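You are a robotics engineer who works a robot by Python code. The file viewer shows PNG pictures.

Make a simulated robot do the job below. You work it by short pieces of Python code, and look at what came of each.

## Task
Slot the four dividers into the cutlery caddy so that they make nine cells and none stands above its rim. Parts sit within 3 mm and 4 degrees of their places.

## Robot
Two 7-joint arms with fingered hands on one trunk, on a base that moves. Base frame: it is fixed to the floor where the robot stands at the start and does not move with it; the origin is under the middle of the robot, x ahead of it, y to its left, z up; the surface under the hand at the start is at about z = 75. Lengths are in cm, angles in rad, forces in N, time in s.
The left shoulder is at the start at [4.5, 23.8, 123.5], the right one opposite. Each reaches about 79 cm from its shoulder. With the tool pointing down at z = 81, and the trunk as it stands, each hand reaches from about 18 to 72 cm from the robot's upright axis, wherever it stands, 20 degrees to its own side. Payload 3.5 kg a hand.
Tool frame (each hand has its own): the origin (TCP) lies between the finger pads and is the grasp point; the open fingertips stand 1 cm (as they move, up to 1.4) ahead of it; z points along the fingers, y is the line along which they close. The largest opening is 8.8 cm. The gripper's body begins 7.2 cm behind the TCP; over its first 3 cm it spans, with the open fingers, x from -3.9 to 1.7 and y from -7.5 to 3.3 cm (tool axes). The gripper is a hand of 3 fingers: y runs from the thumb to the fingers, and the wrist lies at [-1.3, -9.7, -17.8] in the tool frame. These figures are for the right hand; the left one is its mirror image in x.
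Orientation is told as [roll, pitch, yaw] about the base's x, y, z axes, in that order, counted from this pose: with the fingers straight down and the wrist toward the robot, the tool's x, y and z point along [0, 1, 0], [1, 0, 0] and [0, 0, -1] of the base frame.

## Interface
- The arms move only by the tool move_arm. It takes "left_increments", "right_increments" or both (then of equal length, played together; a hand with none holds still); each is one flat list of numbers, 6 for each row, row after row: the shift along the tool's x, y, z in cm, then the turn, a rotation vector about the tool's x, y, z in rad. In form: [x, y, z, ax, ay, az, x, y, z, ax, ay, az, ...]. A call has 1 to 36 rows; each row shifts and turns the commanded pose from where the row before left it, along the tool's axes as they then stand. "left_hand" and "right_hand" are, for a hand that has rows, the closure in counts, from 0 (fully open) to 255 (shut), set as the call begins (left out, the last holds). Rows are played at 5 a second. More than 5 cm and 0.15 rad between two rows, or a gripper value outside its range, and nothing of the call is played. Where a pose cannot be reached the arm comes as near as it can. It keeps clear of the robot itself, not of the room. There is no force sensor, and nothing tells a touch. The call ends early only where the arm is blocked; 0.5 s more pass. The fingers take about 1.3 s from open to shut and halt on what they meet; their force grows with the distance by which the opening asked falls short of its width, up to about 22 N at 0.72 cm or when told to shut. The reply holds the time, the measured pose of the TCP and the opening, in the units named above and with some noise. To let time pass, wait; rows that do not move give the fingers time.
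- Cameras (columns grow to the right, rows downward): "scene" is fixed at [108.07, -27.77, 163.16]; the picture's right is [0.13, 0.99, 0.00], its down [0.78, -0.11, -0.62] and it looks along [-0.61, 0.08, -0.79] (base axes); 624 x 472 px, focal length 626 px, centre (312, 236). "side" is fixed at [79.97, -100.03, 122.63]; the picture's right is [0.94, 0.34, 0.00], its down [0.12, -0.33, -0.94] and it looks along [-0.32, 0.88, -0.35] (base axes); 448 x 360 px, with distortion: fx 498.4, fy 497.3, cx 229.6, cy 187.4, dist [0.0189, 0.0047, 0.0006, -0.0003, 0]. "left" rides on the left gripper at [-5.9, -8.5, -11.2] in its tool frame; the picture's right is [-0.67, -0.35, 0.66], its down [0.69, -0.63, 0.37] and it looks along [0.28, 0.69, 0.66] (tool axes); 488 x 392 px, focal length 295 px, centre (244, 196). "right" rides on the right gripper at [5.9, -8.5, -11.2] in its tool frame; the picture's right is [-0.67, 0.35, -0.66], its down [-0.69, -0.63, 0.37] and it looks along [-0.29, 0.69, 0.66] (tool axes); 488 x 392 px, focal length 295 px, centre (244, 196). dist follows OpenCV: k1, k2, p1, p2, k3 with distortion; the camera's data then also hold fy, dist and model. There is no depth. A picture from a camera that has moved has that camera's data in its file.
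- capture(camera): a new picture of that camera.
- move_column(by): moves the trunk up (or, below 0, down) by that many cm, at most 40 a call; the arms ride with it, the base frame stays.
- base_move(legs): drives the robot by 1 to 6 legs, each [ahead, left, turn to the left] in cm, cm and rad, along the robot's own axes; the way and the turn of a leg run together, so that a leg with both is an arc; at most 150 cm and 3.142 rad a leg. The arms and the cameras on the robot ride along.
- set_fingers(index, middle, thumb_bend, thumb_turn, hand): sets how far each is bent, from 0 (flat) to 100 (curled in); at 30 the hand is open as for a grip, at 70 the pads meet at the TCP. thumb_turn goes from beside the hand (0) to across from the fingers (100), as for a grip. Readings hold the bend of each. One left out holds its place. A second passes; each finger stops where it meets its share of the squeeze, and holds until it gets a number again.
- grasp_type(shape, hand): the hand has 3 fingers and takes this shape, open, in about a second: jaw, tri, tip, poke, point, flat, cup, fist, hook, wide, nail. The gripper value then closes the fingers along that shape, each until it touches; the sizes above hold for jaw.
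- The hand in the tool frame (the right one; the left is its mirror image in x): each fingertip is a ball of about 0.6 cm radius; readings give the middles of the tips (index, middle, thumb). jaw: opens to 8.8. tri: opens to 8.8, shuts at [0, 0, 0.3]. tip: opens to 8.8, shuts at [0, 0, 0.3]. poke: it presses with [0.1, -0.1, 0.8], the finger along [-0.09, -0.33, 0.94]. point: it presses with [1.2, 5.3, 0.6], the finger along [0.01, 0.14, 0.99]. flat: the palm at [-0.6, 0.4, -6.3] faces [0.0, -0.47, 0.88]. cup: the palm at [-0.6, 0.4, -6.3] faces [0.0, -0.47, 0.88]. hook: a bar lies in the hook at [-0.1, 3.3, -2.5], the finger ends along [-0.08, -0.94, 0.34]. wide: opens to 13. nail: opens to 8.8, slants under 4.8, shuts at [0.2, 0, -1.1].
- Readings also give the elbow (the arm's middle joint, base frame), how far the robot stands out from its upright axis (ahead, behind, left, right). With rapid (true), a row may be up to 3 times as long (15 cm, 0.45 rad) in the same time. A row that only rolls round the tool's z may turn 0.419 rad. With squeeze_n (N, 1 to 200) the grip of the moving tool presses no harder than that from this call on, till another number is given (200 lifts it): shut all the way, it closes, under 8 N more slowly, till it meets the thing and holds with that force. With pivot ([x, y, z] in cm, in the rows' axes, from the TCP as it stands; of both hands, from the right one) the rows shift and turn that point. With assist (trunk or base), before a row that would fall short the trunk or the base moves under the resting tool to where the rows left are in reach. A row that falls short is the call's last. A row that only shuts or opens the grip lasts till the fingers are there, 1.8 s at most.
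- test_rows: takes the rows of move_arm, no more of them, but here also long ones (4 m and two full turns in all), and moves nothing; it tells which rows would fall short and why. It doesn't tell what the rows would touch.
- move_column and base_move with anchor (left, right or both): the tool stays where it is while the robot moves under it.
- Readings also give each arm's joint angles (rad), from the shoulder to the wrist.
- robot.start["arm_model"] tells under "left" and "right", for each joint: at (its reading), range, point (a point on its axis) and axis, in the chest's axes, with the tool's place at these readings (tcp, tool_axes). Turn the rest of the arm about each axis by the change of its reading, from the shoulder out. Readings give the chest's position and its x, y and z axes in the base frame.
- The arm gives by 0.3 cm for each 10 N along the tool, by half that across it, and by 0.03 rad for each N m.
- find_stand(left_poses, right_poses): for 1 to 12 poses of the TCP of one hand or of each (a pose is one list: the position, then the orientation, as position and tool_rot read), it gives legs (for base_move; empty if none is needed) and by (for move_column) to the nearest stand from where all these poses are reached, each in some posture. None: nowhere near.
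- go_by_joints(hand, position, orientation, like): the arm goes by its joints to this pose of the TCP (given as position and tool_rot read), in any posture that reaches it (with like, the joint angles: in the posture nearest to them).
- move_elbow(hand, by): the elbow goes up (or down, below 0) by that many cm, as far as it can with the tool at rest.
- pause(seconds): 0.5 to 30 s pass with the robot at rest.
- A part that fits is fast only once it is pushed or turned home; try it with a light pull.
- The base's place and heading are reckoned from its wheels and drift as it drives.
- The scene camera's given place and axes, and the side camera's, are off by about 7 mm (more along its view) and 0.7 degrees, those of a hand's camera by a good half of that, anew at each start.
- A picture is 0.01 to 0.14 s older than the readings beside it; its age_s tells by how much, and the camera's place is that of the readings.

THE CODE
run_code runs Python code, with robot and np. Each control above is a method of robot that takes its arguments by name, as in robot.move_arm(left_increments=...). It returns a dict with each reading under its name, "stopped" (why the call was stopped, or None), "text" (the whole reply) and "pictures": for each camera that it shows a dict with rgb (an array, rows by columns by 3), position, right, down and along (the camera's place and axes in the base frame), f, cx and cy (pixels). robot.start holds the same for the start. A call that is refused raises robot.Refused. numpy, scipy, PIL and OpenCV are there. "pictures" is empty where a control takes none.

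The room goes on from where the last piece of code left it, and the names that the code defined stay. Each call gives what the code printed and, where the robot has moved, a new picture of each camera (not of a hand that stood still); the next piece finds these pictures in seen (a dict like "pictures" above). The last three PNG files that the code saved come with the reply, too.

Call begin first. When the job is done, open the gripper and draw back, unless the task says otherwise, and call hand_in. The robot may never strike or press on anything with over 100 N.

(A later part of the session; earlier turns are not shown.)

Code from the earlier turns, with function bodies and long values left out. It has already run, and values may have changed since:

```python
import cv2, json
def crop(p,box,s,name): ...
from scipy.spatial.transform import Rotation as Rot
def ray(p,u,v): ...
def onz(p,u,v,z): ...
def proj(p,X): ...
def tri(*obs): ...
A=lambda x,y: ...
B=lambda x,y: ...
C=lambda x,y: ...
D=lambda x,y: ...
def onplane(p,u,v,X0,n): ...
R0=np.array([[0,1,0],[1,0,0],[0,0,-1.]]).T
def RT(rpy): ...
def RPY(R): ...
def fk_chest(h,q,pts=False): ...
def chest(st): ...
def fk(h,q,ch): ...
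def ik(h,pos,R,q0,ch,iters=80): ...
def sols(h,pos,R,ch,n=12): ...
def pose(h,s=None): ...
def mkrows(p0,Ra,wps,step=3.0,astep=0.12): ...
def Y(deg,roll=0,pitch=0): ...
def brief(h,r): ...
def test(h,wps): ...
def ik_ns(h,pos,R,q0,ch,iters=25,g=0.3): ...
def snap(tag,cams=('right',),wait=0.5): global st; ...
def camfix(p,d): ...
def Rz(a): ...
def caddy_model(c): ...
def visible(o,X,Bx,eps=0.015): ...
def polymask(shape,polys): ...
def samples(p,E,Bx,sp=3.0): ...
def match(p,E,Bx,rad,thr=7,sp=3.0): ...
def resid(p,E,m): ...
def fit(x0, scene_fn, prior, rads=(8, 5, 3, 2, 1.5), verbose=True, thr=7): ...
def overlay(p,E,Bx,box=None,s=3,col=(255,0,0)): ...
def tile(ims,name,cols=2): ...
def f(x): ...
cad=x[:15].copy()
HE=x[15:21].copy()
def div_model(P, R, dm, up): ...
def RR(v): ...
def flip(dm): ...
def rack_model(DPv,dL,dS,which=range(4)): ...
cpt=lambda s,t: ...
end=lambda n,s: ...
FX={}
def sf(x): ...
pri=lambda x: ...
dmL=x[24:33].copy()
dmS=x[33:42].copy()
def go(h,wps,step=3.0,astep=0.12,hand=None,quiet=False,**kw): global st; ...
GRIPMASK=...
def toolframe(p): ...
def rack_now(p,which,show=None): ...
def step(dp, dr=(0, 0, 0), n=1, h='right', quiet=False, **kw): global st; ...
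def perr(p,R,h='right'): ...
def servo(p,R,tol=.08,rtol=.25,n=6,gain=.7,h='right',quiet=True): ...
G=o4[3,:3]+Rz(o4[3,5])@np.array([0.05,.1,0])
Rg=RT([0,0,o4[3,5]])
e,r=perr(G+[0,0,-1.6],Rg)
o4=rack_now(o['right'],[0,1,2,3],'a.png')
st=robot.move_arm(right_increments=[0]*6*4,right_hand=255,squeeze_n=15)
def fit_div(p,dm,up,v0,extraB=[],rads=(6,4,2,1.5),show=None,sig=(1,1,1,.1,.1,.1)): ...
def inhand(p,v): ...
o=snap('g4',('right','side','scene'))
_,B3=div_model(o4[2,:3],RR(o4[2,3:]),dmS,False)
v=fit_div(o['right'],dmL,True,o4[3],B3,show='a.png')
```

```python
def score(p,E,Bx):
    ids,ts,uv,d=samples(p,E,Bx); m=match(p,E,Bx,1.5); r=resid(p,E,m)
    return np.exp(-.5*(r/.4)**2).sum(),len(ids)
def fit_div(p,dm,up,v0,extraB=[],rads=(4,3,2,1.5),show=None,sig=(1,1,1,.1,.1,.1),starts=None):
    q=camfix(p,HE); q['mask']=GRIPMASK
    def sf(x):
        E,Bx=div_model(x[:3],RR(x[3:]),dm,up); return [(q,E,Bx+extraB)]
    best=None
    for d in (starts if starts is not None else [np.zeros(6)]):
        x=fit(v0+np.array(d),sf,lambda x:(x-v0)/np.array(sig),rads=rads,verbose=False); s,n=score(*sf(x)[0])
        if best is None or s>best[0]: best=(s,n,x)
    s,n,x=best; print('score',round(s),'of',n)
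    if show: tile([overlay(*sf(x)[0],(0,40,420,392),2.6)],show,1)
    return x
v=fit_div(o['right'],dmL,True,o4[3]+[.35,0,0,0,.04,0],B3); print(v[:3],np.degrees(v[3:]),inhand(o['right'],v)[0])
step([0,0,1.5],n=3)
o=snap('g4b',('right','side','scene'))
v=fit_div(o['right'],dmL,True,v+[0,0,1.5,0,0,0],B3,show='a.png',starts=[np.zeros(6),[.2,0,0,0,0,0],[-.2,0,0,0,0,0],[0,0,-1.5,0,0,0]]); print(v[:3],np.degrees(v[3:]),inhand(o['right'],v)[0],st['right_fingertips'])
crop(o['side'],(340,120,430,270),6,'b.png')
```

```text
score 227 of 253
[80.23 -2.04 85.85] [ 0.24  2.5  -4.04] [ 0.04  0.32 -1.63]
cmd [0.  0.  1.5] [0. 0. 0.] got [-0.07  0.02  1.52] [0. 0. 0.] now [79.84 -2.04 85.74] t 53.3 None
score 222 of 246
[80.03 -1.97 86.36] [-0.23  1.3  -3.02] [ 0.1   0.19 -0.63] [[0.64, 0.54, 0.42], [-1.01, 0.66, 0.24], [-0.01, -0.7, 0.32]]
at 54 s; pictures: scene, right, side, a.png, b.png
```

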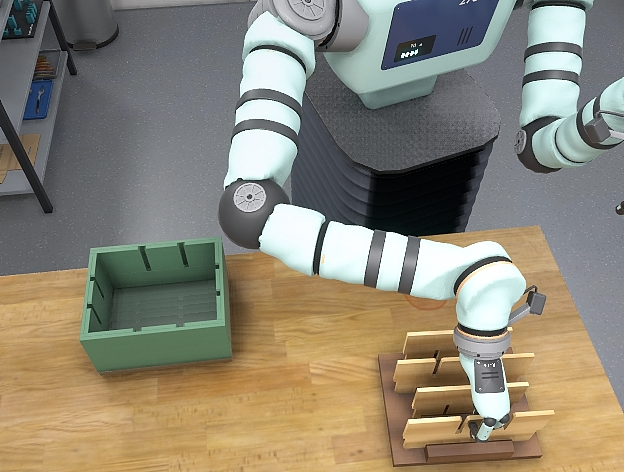

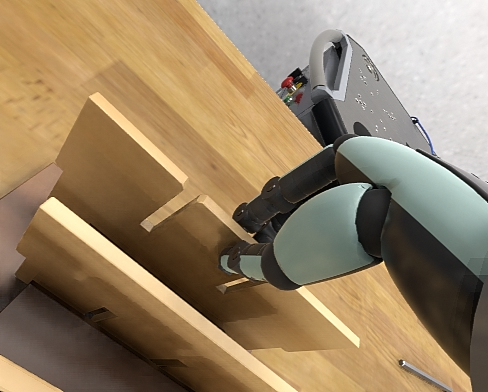

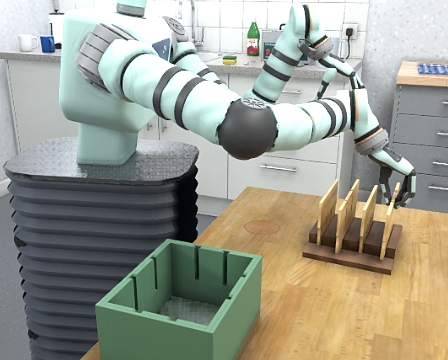

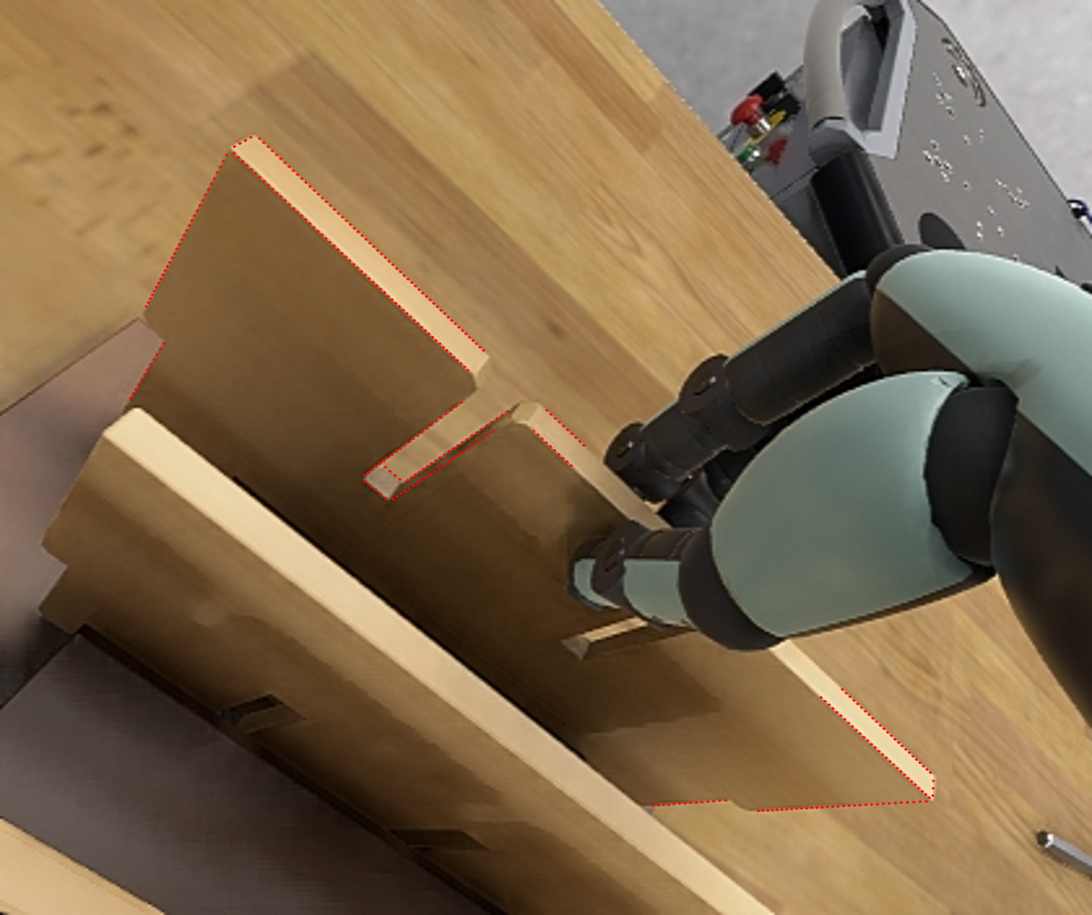

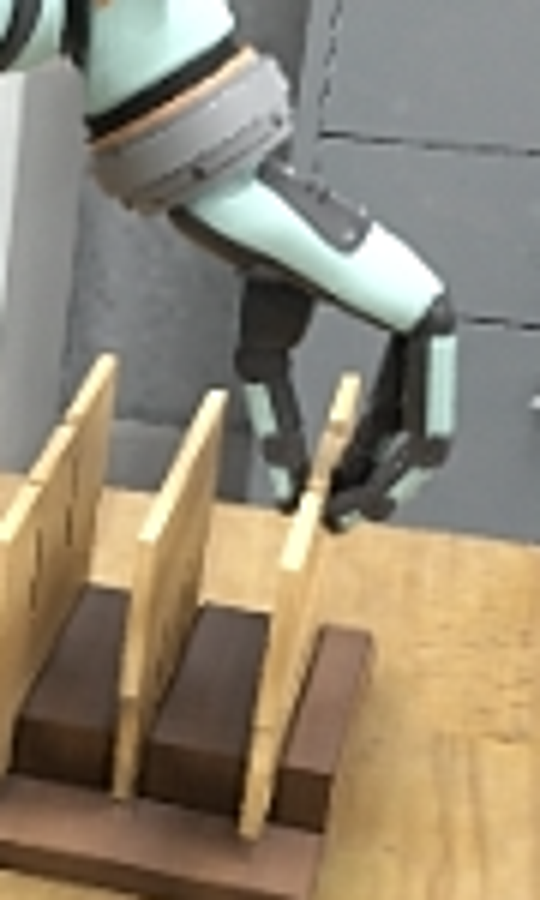

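```python
for k in range(2):
    o=snap('g4c',('right',),wait=1)
    v=fit_div(o['right'],dmL,True,v,B3,starts=[np.zeros(6),[0,0,-.5,0,0,0]]); print(v[:3],np.degrees(v[3:]),inhand(o['right'],v)[0],st['right_fingertips'],st['right_bend'],st['right_finger_gap'])
print(st['text'])
crop(o['right'],(170,140,370,330),5,'a.png')
```

```text
score 223 of 247
[80.08 -2.01 86.45] [-0.36  1.7  -3.18] [ 0.01  0.19 -0.73] [[0.64, 0.54, 0.42], [-1.01, 0.66, 0.24], [-0.01, -0.7, 0.32]] [68.0, 70.0, 70.0, 100.0] 0.0
score 223 of 248
[80.08 -2.01 86.45] [-0.35  1.71 -3.18] [ 0.01  0.19 -0.73] [[0.64, 0.54, 0.42], [-1.01, 0.66, 0.24], [-0.01, -0.7, 0.32]] [68.0, 70.0, 70.0, 100.0] 0.0
time_s: 55.8
left_position: [63.97, 21.72, 100.28]
left_tool_rot: [0.004, 0.028, 0.266]
left_finger_gap: 8.77
left_shape: jaw
left_bend: [30.0, 30.0, 30.0, 97.0]
left_fingertips: [[-0.46, 4.87, 0.24], [0.88, 4.98, 0.29], [0.0, -4.99, 0.06]]
left_joint angles: [1.033, -0.26, 0.086, 1.899, 0.904, -2.876, 1.358]
left_elbow: [39.22, 18.84, 93.98]
right_position: [79.89, -2.01, 85.72]
right_tool_rot: [-0.004, 0.0, -0.065]
right_finger_gap: 0.0
right_shape: jaw
right_bend: [68.0, 70.0, 70.0, 100.0]
right_fingertips: [[0.64, 0.54, 0.42], [-1.01, 0.66, 0.24], [-0.01, -0.7, 0.32]]
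right_joint angles: [1.215, 0.82, -1.037, 1.569, 1.166, -1.667, 1.84]
right_elbow: [57.11, -27.86, 104.68]
trunk travel left (down, up): [-20.5, 25.0]
robot x, y, heading: [15.37, -0.56, 0.267]
stands out: [65.9, 24.5, 31.7, 45.5]
chest position: [17.31, 0.52, 112.65]
chest axes: [[0.9506, 0.2602, -0.1694], [-0.2639, 0.9646, 0.001], [0.1637, 0.0438, 0.9855]]
at 56 s; pictures: scene, side, a.png
```

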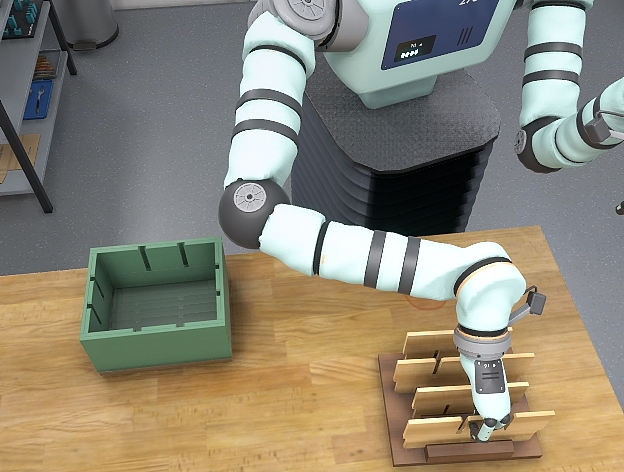

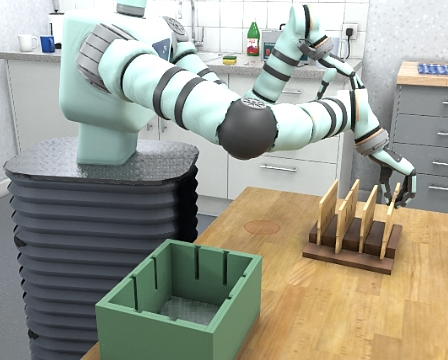

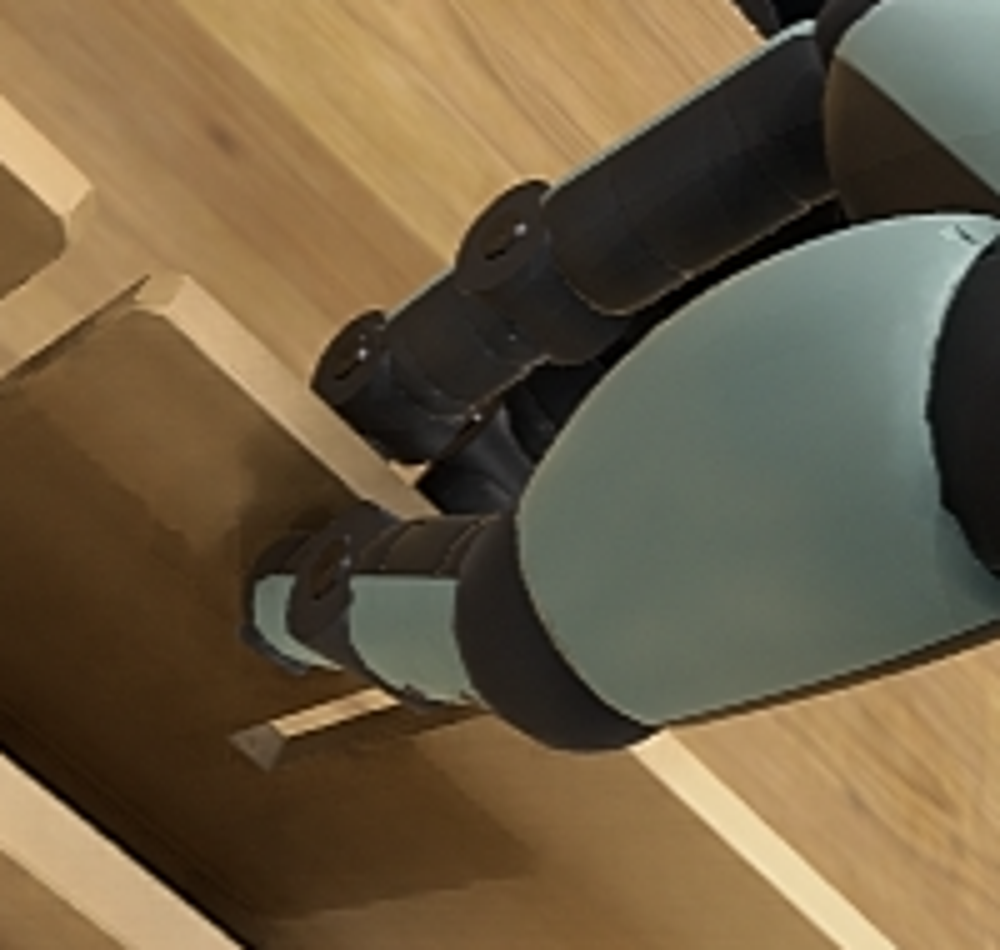

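```python
def track(tag='t',extraB=[],dm=None,up=True,show=None,starts=None,wait=0.5,cams=('right',)):
    global IH,o,v
    o=snap(tag,cams,wait=wait); p=o['right']; T,Rt=toolframe(p)
    Rw=Rt@IH[1]; a=Rot.from_matrix(Rw).as_euler('yxz'); v0=np.r_[T+Rt@IH[0],a[1],a[0],a[2]]
    v=fit_div(p,dm,up,v0,extraB,starts=starts,show=show); IH=inhand(p,v)
    print(tag,'div',v[:3],np.degrees(v[3:]),'inhand',IH[0],np.degrees(Rot.from_matrix(IH[1]@IHREF.T).as_rotvec()),st['right_fingertips'])
IHREF=R0.T
IH=inhand(o['right'],v)
ST=[np.zeros(6),[0,0,-.5,0,0,0],[0,0,.5,0,0,0]]
step([0,0,.8],n=3); track('up',B3,dmL,starts=ST)
step([0,0,-.8],n=3); track('dn',B3,dmL,starts=ST)
```

```text
cmd [0.  0.  0.8] [0. 0. 0.] got [-0.09 -0.08  0.82] [ 0.11 -0.12  0.  ] now [79.8  -2.09 86.54] t 56.7 None
score 265 of 321
up div [80.04 -2.37 87.3 ] [ 0.67  1.78 -3.02] inhand [-0.27  0.27 -0.76] [ 1.78  0.77 -0.6 ] [[0.38, 0.55, 0.41], [-0.86, 0.7, 0.26], [-0.09, -0.75, 0.25]]
cmd [ 0.   0.  -0.8] [0. 0. 0.] got [ 0.06  0.24 -0.84] [-0.12 -0.11 -0.  ] now [79.85 -1.85 85.7 ] t 58.1 None
score 218 of 245
dn div [80.06 -2.12 86.38] [-0.3   1.68 -3.41] inhand [-0.27  0.24 -0.67] [ 1.67 -0.19 -0.2 ] [[0.38, 0.55, 0.41], [-0.86, 0.7, 0.26], [-0.09, -0.75, 0.25]]
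at 59 s; pictures: scene, side
```

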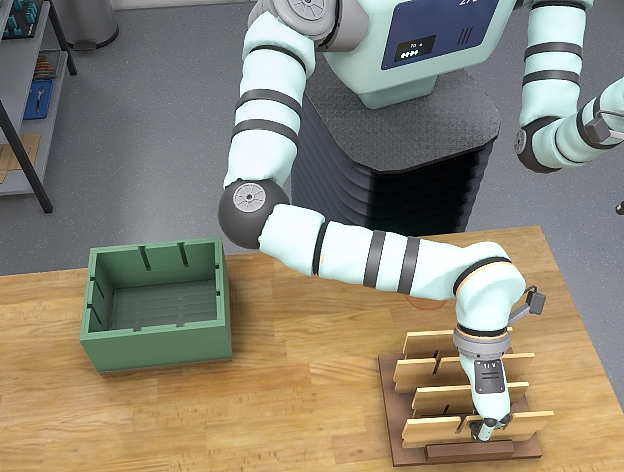

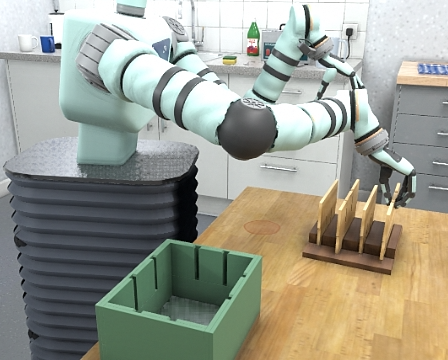

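```python
step([0,0,-.6],n=3)
st=robot.move_arm(right_increments=[0]*6*3,right_hand=195); brief('right',st)
track('rel',B3,dmL,starts=ST+[[-.3,0,0,0,-.03,0]])
G=np.array([80.05,v[1]+.15,v[2]-2.0]); 
e,r=perr(G,Rg); step([e[0],e[1],e[2]],r,n=3); servo(G,Rg,tol=.12)
IH=inhand({'rd':st},v)
track('pre',B3,dmL,starts=ST)
st=robot.move_arm(right_increments=[0]*6*8,right_hand=255,squeeze_n=6); brief('right',st); print(st['right_fingertips'],st['right_bend'])
track('cl',B3,dmL,starts=ST+[[.3,0,0,0,.03,0]],cams=('right','side'))
crop(o['side'],(340,120,430,270),6,'b.png')
```

```text
cmd [ 0.   0.  -0.6] [0. 0. 0.] got [ 0.08 -0.1  -0.56] [0. 0. 0.] now [79.92 -1.94 85.15] t 59.5 None
t=61.3 right pos [79.92, -1.94, 85.17] rot deg [-0.11  0.   -3.61] gap 2.19 q [1.206, 0.815, -1.037, 1.564, 1.152, -1.655, 1.833] elbow [56.73, -28.16, 104.29] stopped None
score 210 of 242
rel div [80.6  -2.04 85.74] [ 0.36  4.44 -3.68] inhand [-0.06  0.69 -0.57] [4.44 0.47 0.05] [[0.47, 1.54, 0.3], [-0.91, 1.61, 0.35], [0.0, -1.71, 0.2]]
cmd [ 0.13  0.05 -1.43] [ 0.11 -0.01 -0.26] got [ 0.02  0.08 -1.44] [ 0.07  0.17 -0.69] now [79.94 -1.86 83.73] t 62.8 None
servo 3 left [-0.03  0.06  0.07] [ 0.05 -0.06 -0.09]
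score 231 of 258
pre div [80.47 -2.11 85.63] [ 0.21  4.41 -3.71] inhand [-0.12  0.4  -1.97] [ 4.36  0.27 -0.08] [[0.47, 1.54, 0.3], [-0.91, 1.61, 0.35], [0.0, -1.71, 0.2]]
t=67.9 right pos [80.08, -1.96, 83.67] rot deg [-0.06  0.06 -3.78] gap 0.1 q [1.185, 0.801, -1.044, 1.538, 1.115, -1.62, 1.824] elbow [56.69, -27.89, 103.52] stopped None
[[0.5, 0.27, 0.42], [-0.89, 0.37, 0.31], [0.02, -1.04, 0.17]] [68.0, 71.0, 66.0, 100.0]
score 229 of 254
cl div [79.86 -2.09 85.63] [ 0.19  0.72 -3.68] inhand [-0.14 -0.22 -1.96] [ 0.66  0.25 -0.1 ] [[0.5, 0.27, 0.42], [-0.89, 0.37, 0.31], [0.02, -1.04, 0.17]]
at 68 s; pictures: scene, right, side, b.png
```

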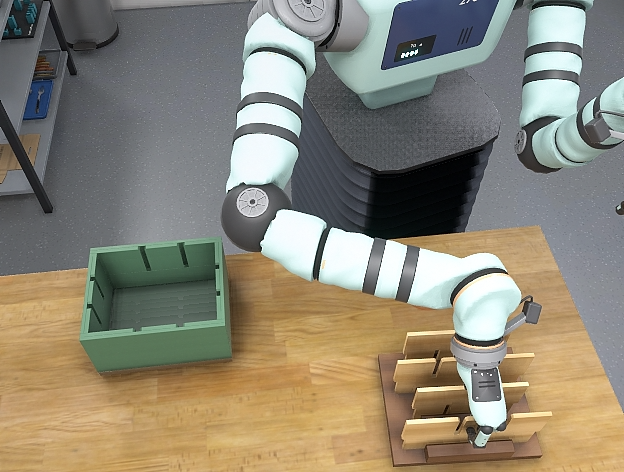

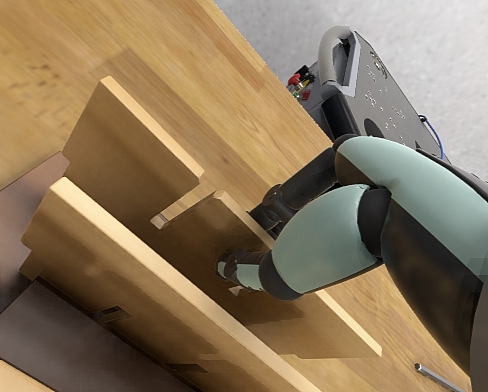

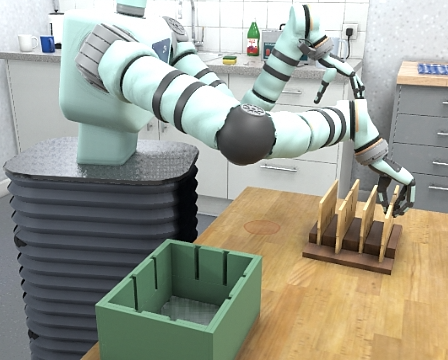

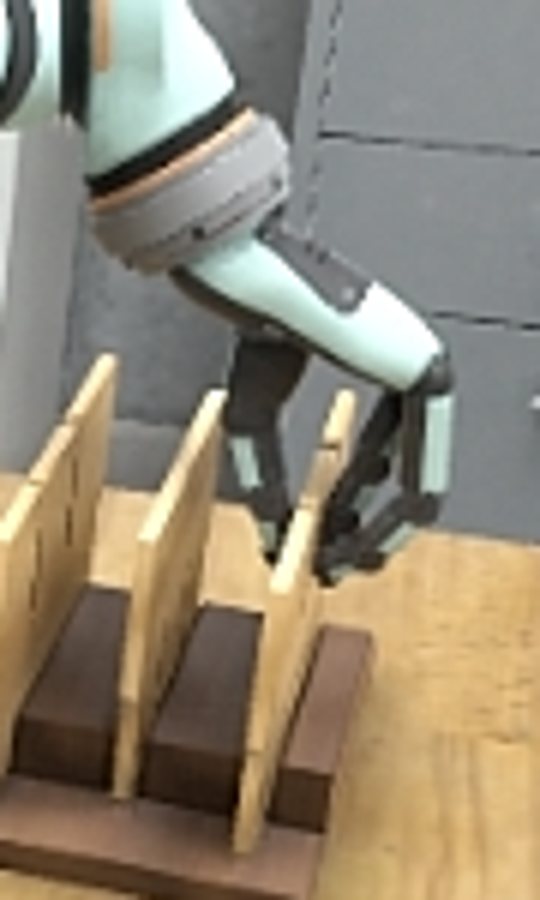

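```python
step([0,0,1.5],n=5); track('up',B3,dmL,starts=ST+[[0,0,-1,0,0,0],[0,0,-1.5,0,0,0]])
track('up2',B3,dmL,starts=ST,wait=1)
```

```text
cmd [0.  0.  1.5] [0. 0. 0.] got [-0.05 -0.07  1.55] [ 0.06 -0.   -0.  ] now [80.03 -2.03 85.22] t 69.7 None
score 257 of 283
up div [79.87 -2.19 87.24] [ 0.21  0.53 -3.11] inhand [-0.18 -0.16 -2.02] [ 0.48  0.26 -0.68] [[0.5, 0.27, 0.42], [-0.89, 0.37, 0.31], [0.02, -1.04, 0.17]]
score 247 of 273
up2 div [79.91 -2.2  87.22] [ 0.25  0.78 -3.11] inhand [-0.18 -0.12 -2.01] [ 0.72  0.3  -0.67] [[0.5, 0.27, 0.42], [-0.89, 0.37, 0.31], [0.02, -1.04, 0.17]]
at 71 s; pictures: scene, right, side
```

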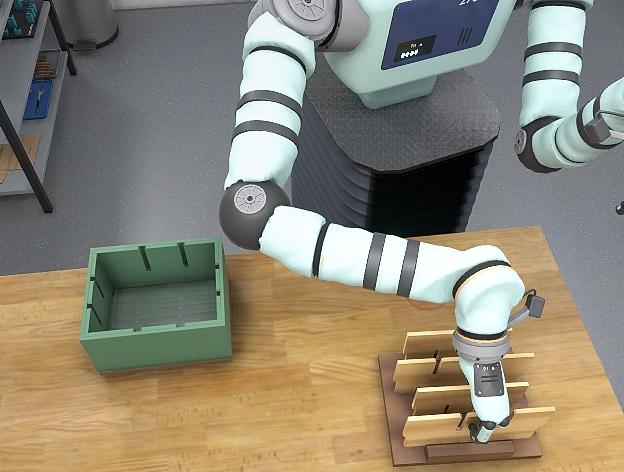

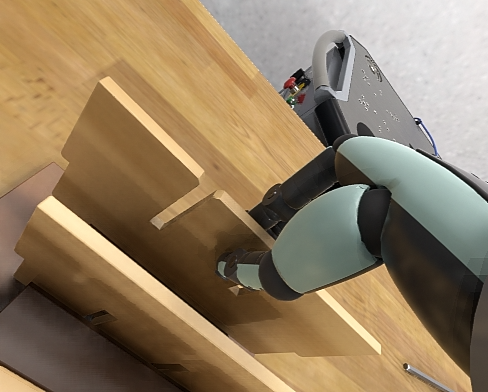

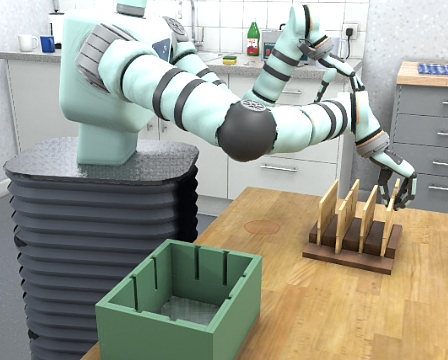

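```python
step([0,0,3],n=5); track('up',B3,dmL,starts=ST)
assert abs(IH[0][2]+2)<.3
step([0,0,8.5],n=10); track('up',[],dmL,starts=ST,show='a.png',cams=('right','side'))
crop(o['side'],(340,90,440,230),6,'b.png')
```

```text
cmd [0. 0. 3.] [0. 0. 0.] got [-0.05  0.21  3.05] [0. 0. 0.] now [79.99 -1.82 88.26] t 72.7 None
score 307 of 349
up div [79.93 -2.   90.27] [ 2.04  2.68 -0.26] inhand [-0.27  0.   -1.89] [ 2.68  2.01 -3.57] [[0.5, 0.27, 0.42], [-0.87, 0.49, 0.29], [0.02, -1.04, 0.17]]
cmd [0.  0.  8.5] [0. 0. 0.] got [ 0.11 -0.21  8.38] [0. 0. 0.] now [80.05 -1.94 96.76] t 75.5 None
score 316 of 349
up div [79.97 -2.12 98.72] [ 0.51  2.31 -1.19] inhand [-0.17 -0.08 -1.98] [ 2.26  0.51 -2.6 ] [[0.5, 0.27, 0.42], [-1.02, 0.38, 0.3], [0.02, -1.04, 0.17]]
at 76 s; pictures: scene, right, side, a.png, b.png
```

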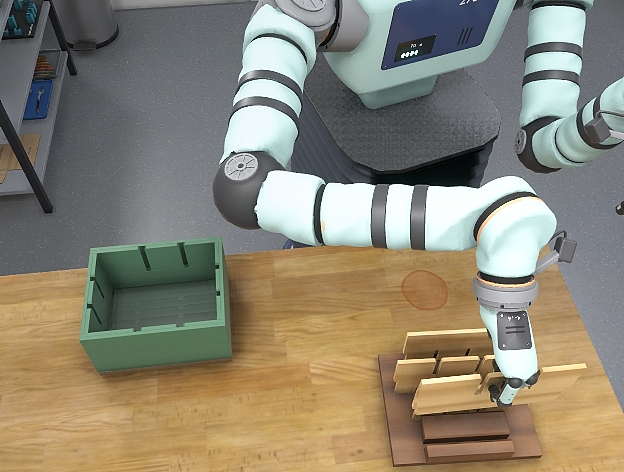

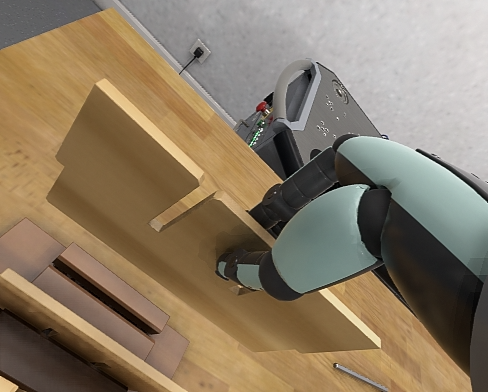

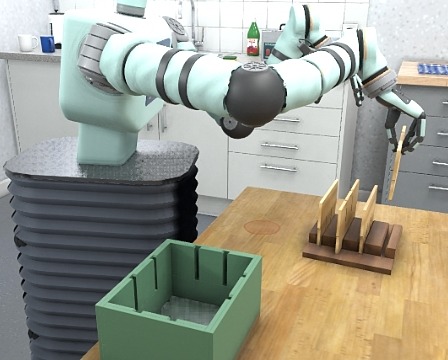

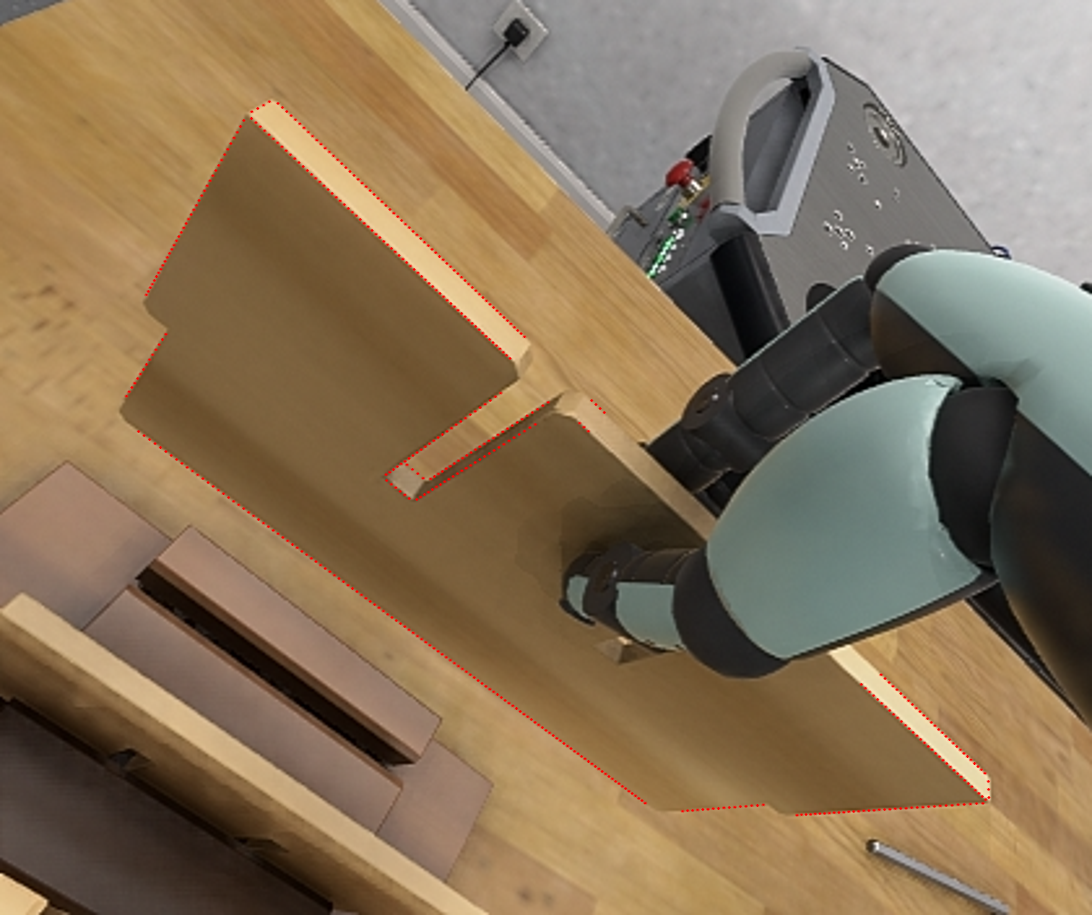

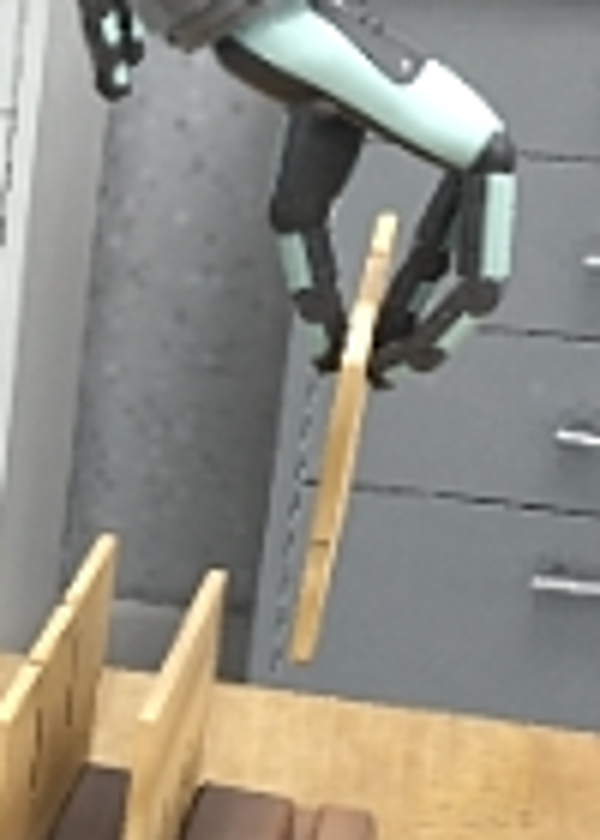

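```python
wp=[([74,-26,98],Y(-3)),([62,-44,98],Y(-3)),([52.3,-44.1,97],Y(-3))]
test('right',wp+[([52.3,-44.1,84],Y(-3))])
go('right',wp[:1],step=2); track('mv',[],dmL,starts=ST)
go('right',wp[1:],step=2); track('mv',[],dmL,starts=ST,show='a.png',cams=('right','side','scene'))
```

```text
every row is in reach
right fingertips at the last pose, as now bent (base frame): [[52.5, -43.5, 83.6], [52.6, -45.1, 83.7], [51.1, -44.0, 83.8]]
t=79.1 right pos [74.01, -26.03, 98.08] rot deg [ 0.23 -0.17 -3.21] gap 0.07 q [0.878, 1.705, -0.668, 2.032, 1.543, -1.354, 1.464] elbow [43.34, -46.77, 117.58] stopped None
score 303 of 348
mv div [ 73.84 -26.33 100.18] [ 0.79  2.12 -0.26] inhand [-0.25 -0.19 -2.09] [ 2.2   0.56 -3.08] [[0.5, 0.27, 0.42], [-0.97, 0.49, 0.22], [0.02, -1.04, 0.17]]
t=83.9 right pos [52.27, -44.15, 97.15] rot deg [-0.23 -0.06 -2.98] gap 0.08 q [-0.641, 0.871, 1.183, 2.342, 1.824, -1.752, 0.82] elbow [17.47, -48.56, 101.68] stopped None
score 303 of 348
mv div [ 52.15 -44.3   99.17] [0.75 2.16 0.38] inhand [-0.21 -0.08 -1.99] [ 2.11  0.92 -3.37] [[0.5, 0.27, 0.42], [-0.97, 0.49, 0.22], [0.02, -1.04, 0.17]]
at 84 s; pictures: scene, right, side, a.png
```

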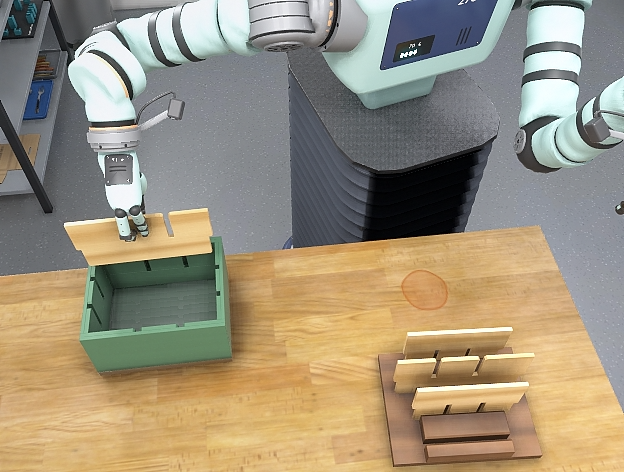

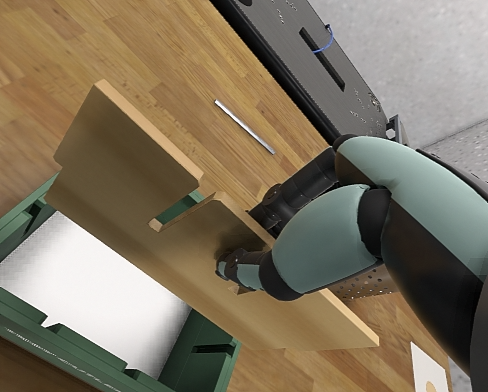

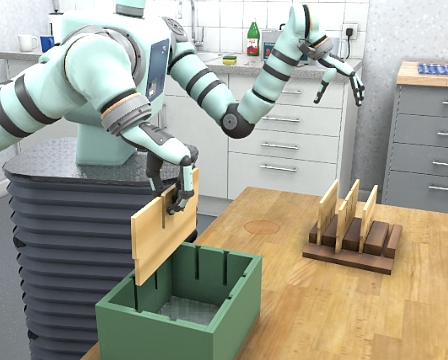

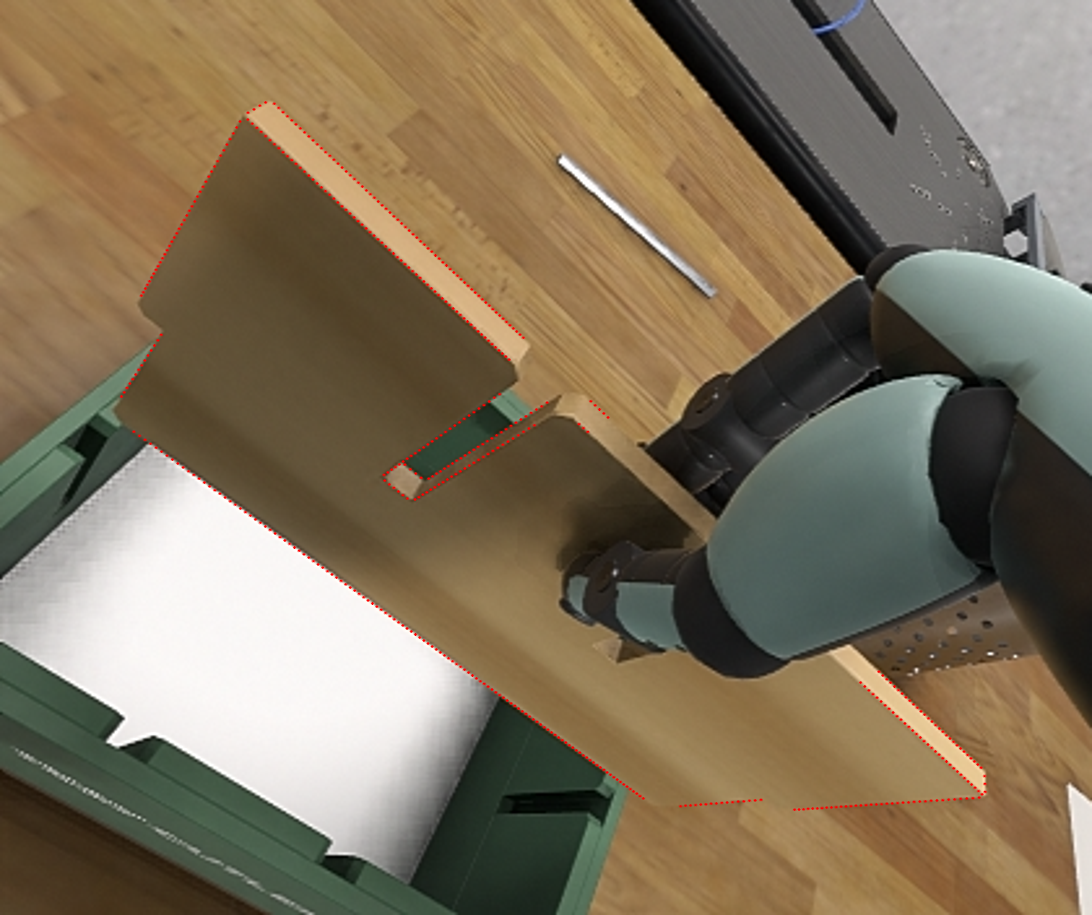

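```python
def armmask(p,rd):
    T=np.array(rd['right_position']); Rt=RT(rd['right_tool_rot'])
    sp=[]
    def cap(a,b,r0,r1):
        for t in np.linspace(0,1,8): sp.append((np.array(a)*(1-t)+np.array(b)*t,r0*(1-t)+r1*t))
    W=lambda q:T+Rt@np.array(q,float)
    ft=np.array(rd['right_fingertips'])
    for i,xx in((0,1.0),(1,-1.2)):
        k=[xx,ft[i,1]+3.0,-2.6]; cap(W(ft[i]),W([xx*.8,ft[i,1]+1.6,-.4]),1,1.1); cap(W([xx*.8,ft[i,1]+1.6,-.4]),W(k),1.1,1.2); cap(W(k),W([xx,2.6,-7]),1.2,1.4)
    cap(W(ft[2]),W([0,ft[2,1]-1.7,-4.5]),1,1.3); cap(W([0,ft[2,1]-1.7,-4.5]),W([-.5,-3,-9]),1.4,2.2)
    cap(W([0,1.5,-8]),W([-1,-4.5,-12]),2.8,3.4); cap(W([-1,-6,-13.5]),W([-1.3,-9.7,-17.8]),4.8,6); cap(W([2,-7,-13]),W([6,-9,-12]),1.5,2.6)
    _,_,Pj,_=fk('right',rd['right_joint angles'],chest(rd))
    cap(Pj[5],Pj[4],6,5.5); cap(Pj[4],Pj[3],5.5,6.5); cap(Pj[3],Pj[1],6.5,6.5)
    m=np.ones(p['rgb'].shape[:2],np.uint8)
    for X,r in sp:
        z=(X-p['position'])@p['along']; u,w=proj(p,X)[0]
        if z>5 and abs(u)<3000 and abs(w)<3000: cv2.circle(m,(int(u),int(w)),int(r*p['f']/z+1),0,-1)
    return m>0
PLACED=[]  # (local pose in the caddy, shape, slots up)
def cadT(c): return c[:3],Rz(c[3])
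def world_of(c,loc):
    t,R=cadT(c); return t+R@loc[:3],R@RR(loc[3:])
def allmodel(c,extra=[]):
    E,Bx=caddy_model(c); Es=[E]; Bx=list(Bx)
    for loc,dm,up in PLACED+extra:
        e,b=div_model(*world_of(c,loc),dm,up); Es.append(e); Bx+=b
    return np.concatenate(Es),Bx
def toloc(c,P,R):
    t,Rc=cadT(c); a=Rot.from_matrix(Rc.T@R).as_euler('yxz'); return np.r_[Rc.T@(P-t),a[1],a[0],a[2]]
def look(tag,dm,up,wait=.5,show=None,rads=(3,2,1.5),loc0=None,cams=('right','side','scene'),handfit=True):
    global o,IH,cad,LOC,VS,v
    o=snap(tag,cams,wait=wait); T,Rt=toolframe(o['right'])
    if loc0 is None:
        Rw=Rt@IH[1]; a=Rot.from_matrix(Rw).as_euler('yxz'); v=np.r_[T+Rt@IH[0],a[1],a[0],a[2]]
        if handfit: v=fit_div(o['right'],dm,up,v,allmodel(cad)[1],starts=[np.zeros(6),[0,0,.4,0,0,0],[0,0,-.4,0,0,0]])
        loc0=toloc(cad,v[:3],RR(v[3:]))
    ph=camfix(o['right'],HE); ph['mask']=GRIPMASK; fx=[]
    for k in cams[1:]:
        q=camfix(o[k],FX[k]); q['mask']=armmask(q,o[k]['rd']); fx.append(q)
    c0=cad.copy()
    def cc(x): c=c0.copy(); c[[0,1,3]]+=x[6:9]; return c
    def sf(x):
        E,Bx=allmodel(cc(x),[(x[:6],dm,up)]); return [(camfix(ph,x[9:15]),E,Bx)]+[(q,E,Bx) for q in fx]
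    x0=np.r_[loc0,np.zeros(9)]; sg=np.array([1,1,1,.1,.1,.1,.5,.5,.05,.15,.15,.15,.006,.006,.006])
    x=fit(x0,sf,lambda x:(x-x0)/sg,rads=rads)
    cad=cc(x); LOC=x[:6].copy(); VS=sf(x)
    # pose of the divider as the hand's camera sees it, in the tool frame
    P,R=world_of(cad,LOC); q=VS[0][0]
    Rq=np.stack([q['right'],q['down'],q['along']],1); Rp=np.stack([ph['right'],ph['down'],ph['along']],1)
    P2=ph['position']+Rp@Rq.T@(P-q['position']); R2=Rp@Rq.T@R
    IH=(Rt.T@(P2-T),Rt.T@R2)
    Rl=RR(LOC[3:]); bot=[LOC[:3]+Rl@np.array([0,s*dm[1]/2,-dm[3]]) for s in(-1,1)]
    print(tag,'top',LOC[:3],'ang',np.degrees(LOC[3:]),'bottom',bot[0],bot[1],'| inhand',IH[0],'| caddy',cad[:2],round(np.degrees(cad[3]),2),'| cam',x[9:12])
    if show: tile([overlay(*VS[0],(0,50,400,392),1.9),overlay(*VS[1],(85,150,285,360),3.1),overlay(*VS[2],(50,180,260,390),3.1)],show,3)
look('c0',dmL,True,show='a.png')
```

```text
score 301 of 348
c0/right:543,0.15 c0/side:377,0.15 c0/scene:366,0.10
c0 top [-2.2  -0.05 13.06] ang [0.63 2.23 0.84] bottom [-2.45 -8.88  3.23] [-2.71  8.97  3.42] | inhand [-0.21 -0.07 -1.99] | caddy [ 54.42 -44.15] -0.27 | cam [-0.08 -0.09  0.01]
at 85 s; pictures: scene, side
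```

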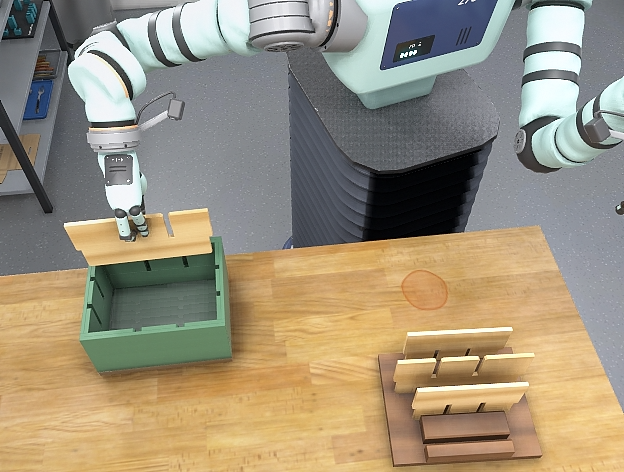

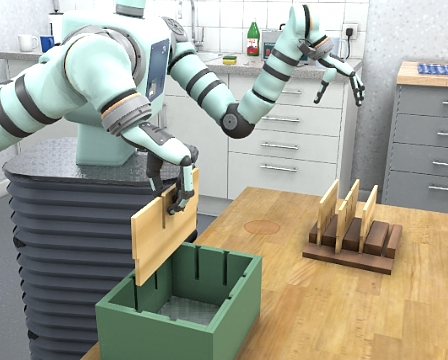

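View /workdir/runs/start0/a.png

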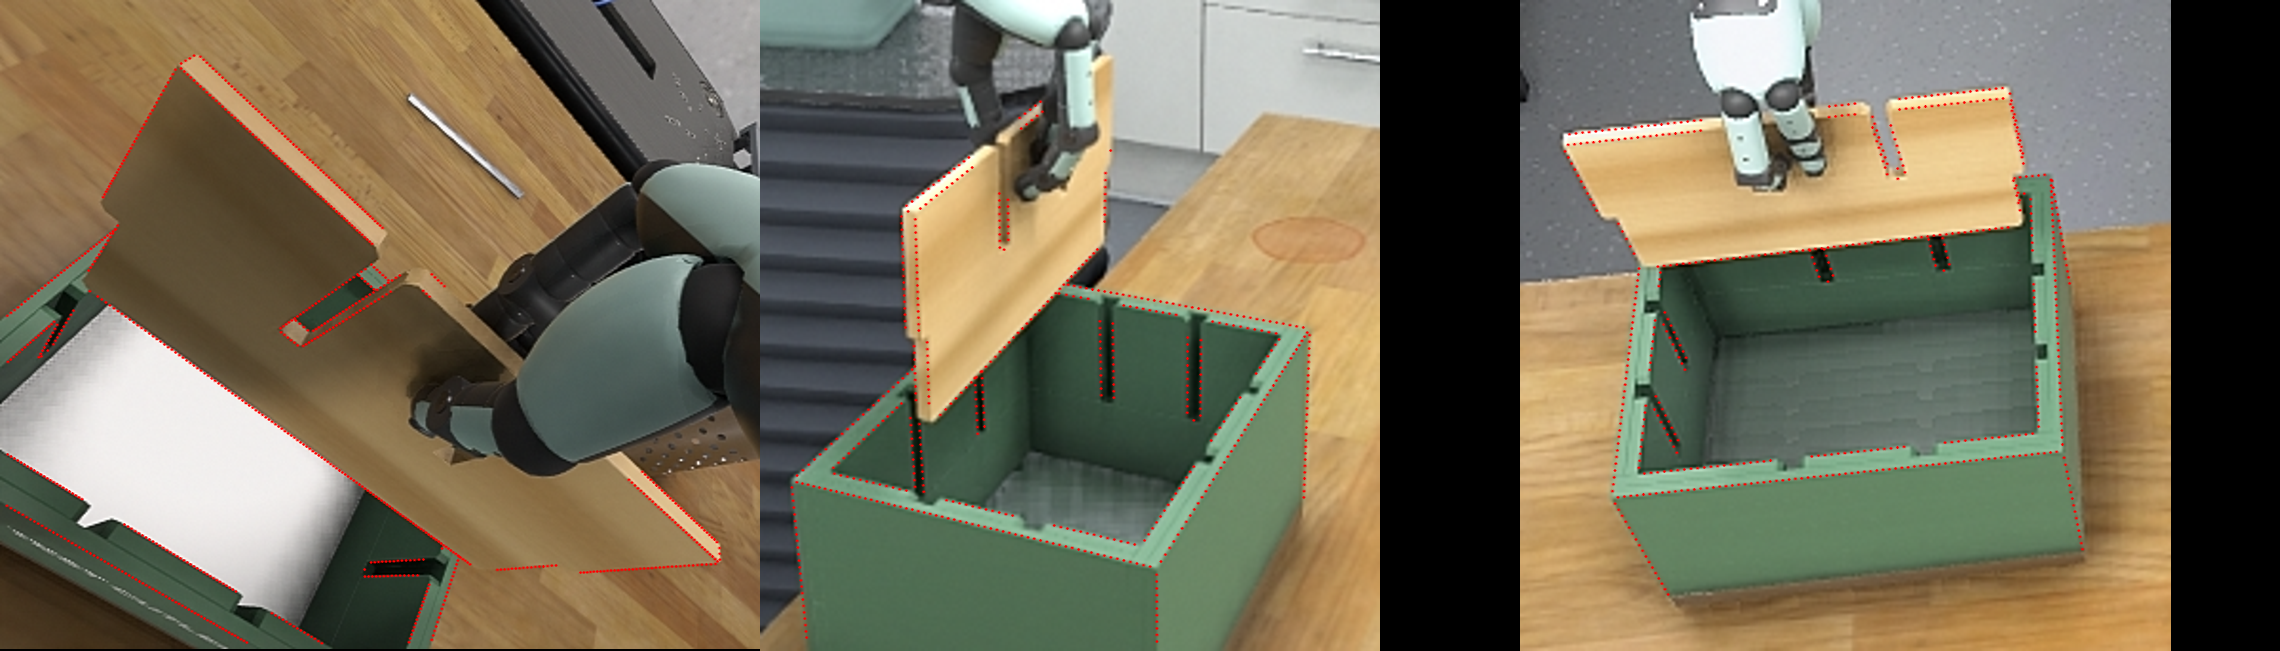

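```python
def show3(name='a.png'):
    tile([overlay(*VS[0],(0,50,400,392),1.5),overlay(*VS[1],(90,160,280,360),2.56),overlay(*VS[2],(60,185,250,385),2.56)],name,3)
def aim(tgt,gl=1.0,gr=1.0,vz=.6,quiet=False):
    P,R=world_of(cad,LOC); P1,R1=world_of(cad,np.array(tgt,float)); T,Rt=pose('right')
    rv=Rot.from_matrix(R1@R.T).as_rotvec()*gr
    # steer the point 5 cm under the top edge
    m=P+R@np.array([0,0,-5]); m1=P1+R1@np.array([0,0,-5]); dm_=m1-m; dm_[:2]*=gl
    dT=m+dm_+Rot.from_rotvec(rv).as_matrix()@(T-m)-T
    n=int(max(1,np.ceil(np.linalg.norm(dT)/vz),np.ceil(np.linalg.norm(rv)/.03)))
    step(dT,rv,n=n,quiet=quiet)
tg=np.array([cad[9],0,9.75+1.5,0,0,0])
aim(tg); look('c1',dmL,True)
tg[2]=9.75+.6
aim(tg,.8,.8); look('c2',dmL,True); show3()
```

```text
cmd [-0.13  0.03 -1.81] [-0.62 -2.23 -0.86] got [-0.07  0.   -1.82] [-0.69 -2.03 -1.04] now [ 52.19 -44.1   95.35] t 86.1 None
score 301 of 348
c1/right:537,0.13 c1/side:355,0.13 c1/scene:352,0.11
c1 top [-2.38 -0.   11.21] ang [-0.04  0.31 -0.11] bottom [-2.45 -8.94  1.47] [-2.41  8.92  1.46] | inhand [-0.3   0.19 -2.08] | caddy [ 54.41 -44.15] -0.27 | cam [-0.15  0.06 -0.06]
cmd [-0.01  0.   -0.86] [ 0.03 -0.25  0.09] got [ 0.05 -0.05 -0.82] [ 0.04 -0.35  0.46] now [ 52.1  -44.01  94.45] t 87.4 None
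score 306 of 348
c2/right:554,0.13 c2/side:352,0.14 c2/scene:347,0.11
c2 top [-2.41 -0.04 10.4 ] ang [0.03 0.05 0.2 ] bottom [-2.39 -8.96  0.65] [-2.45  8.89  0.66] | inhand [-0.22 -0.06 -2.14] | caddy [ 54.42 -44.15] -0.28 | cam [-0.12 -0.01  0.06]
at 88 s; pictures: scene, right, side, a.png
```

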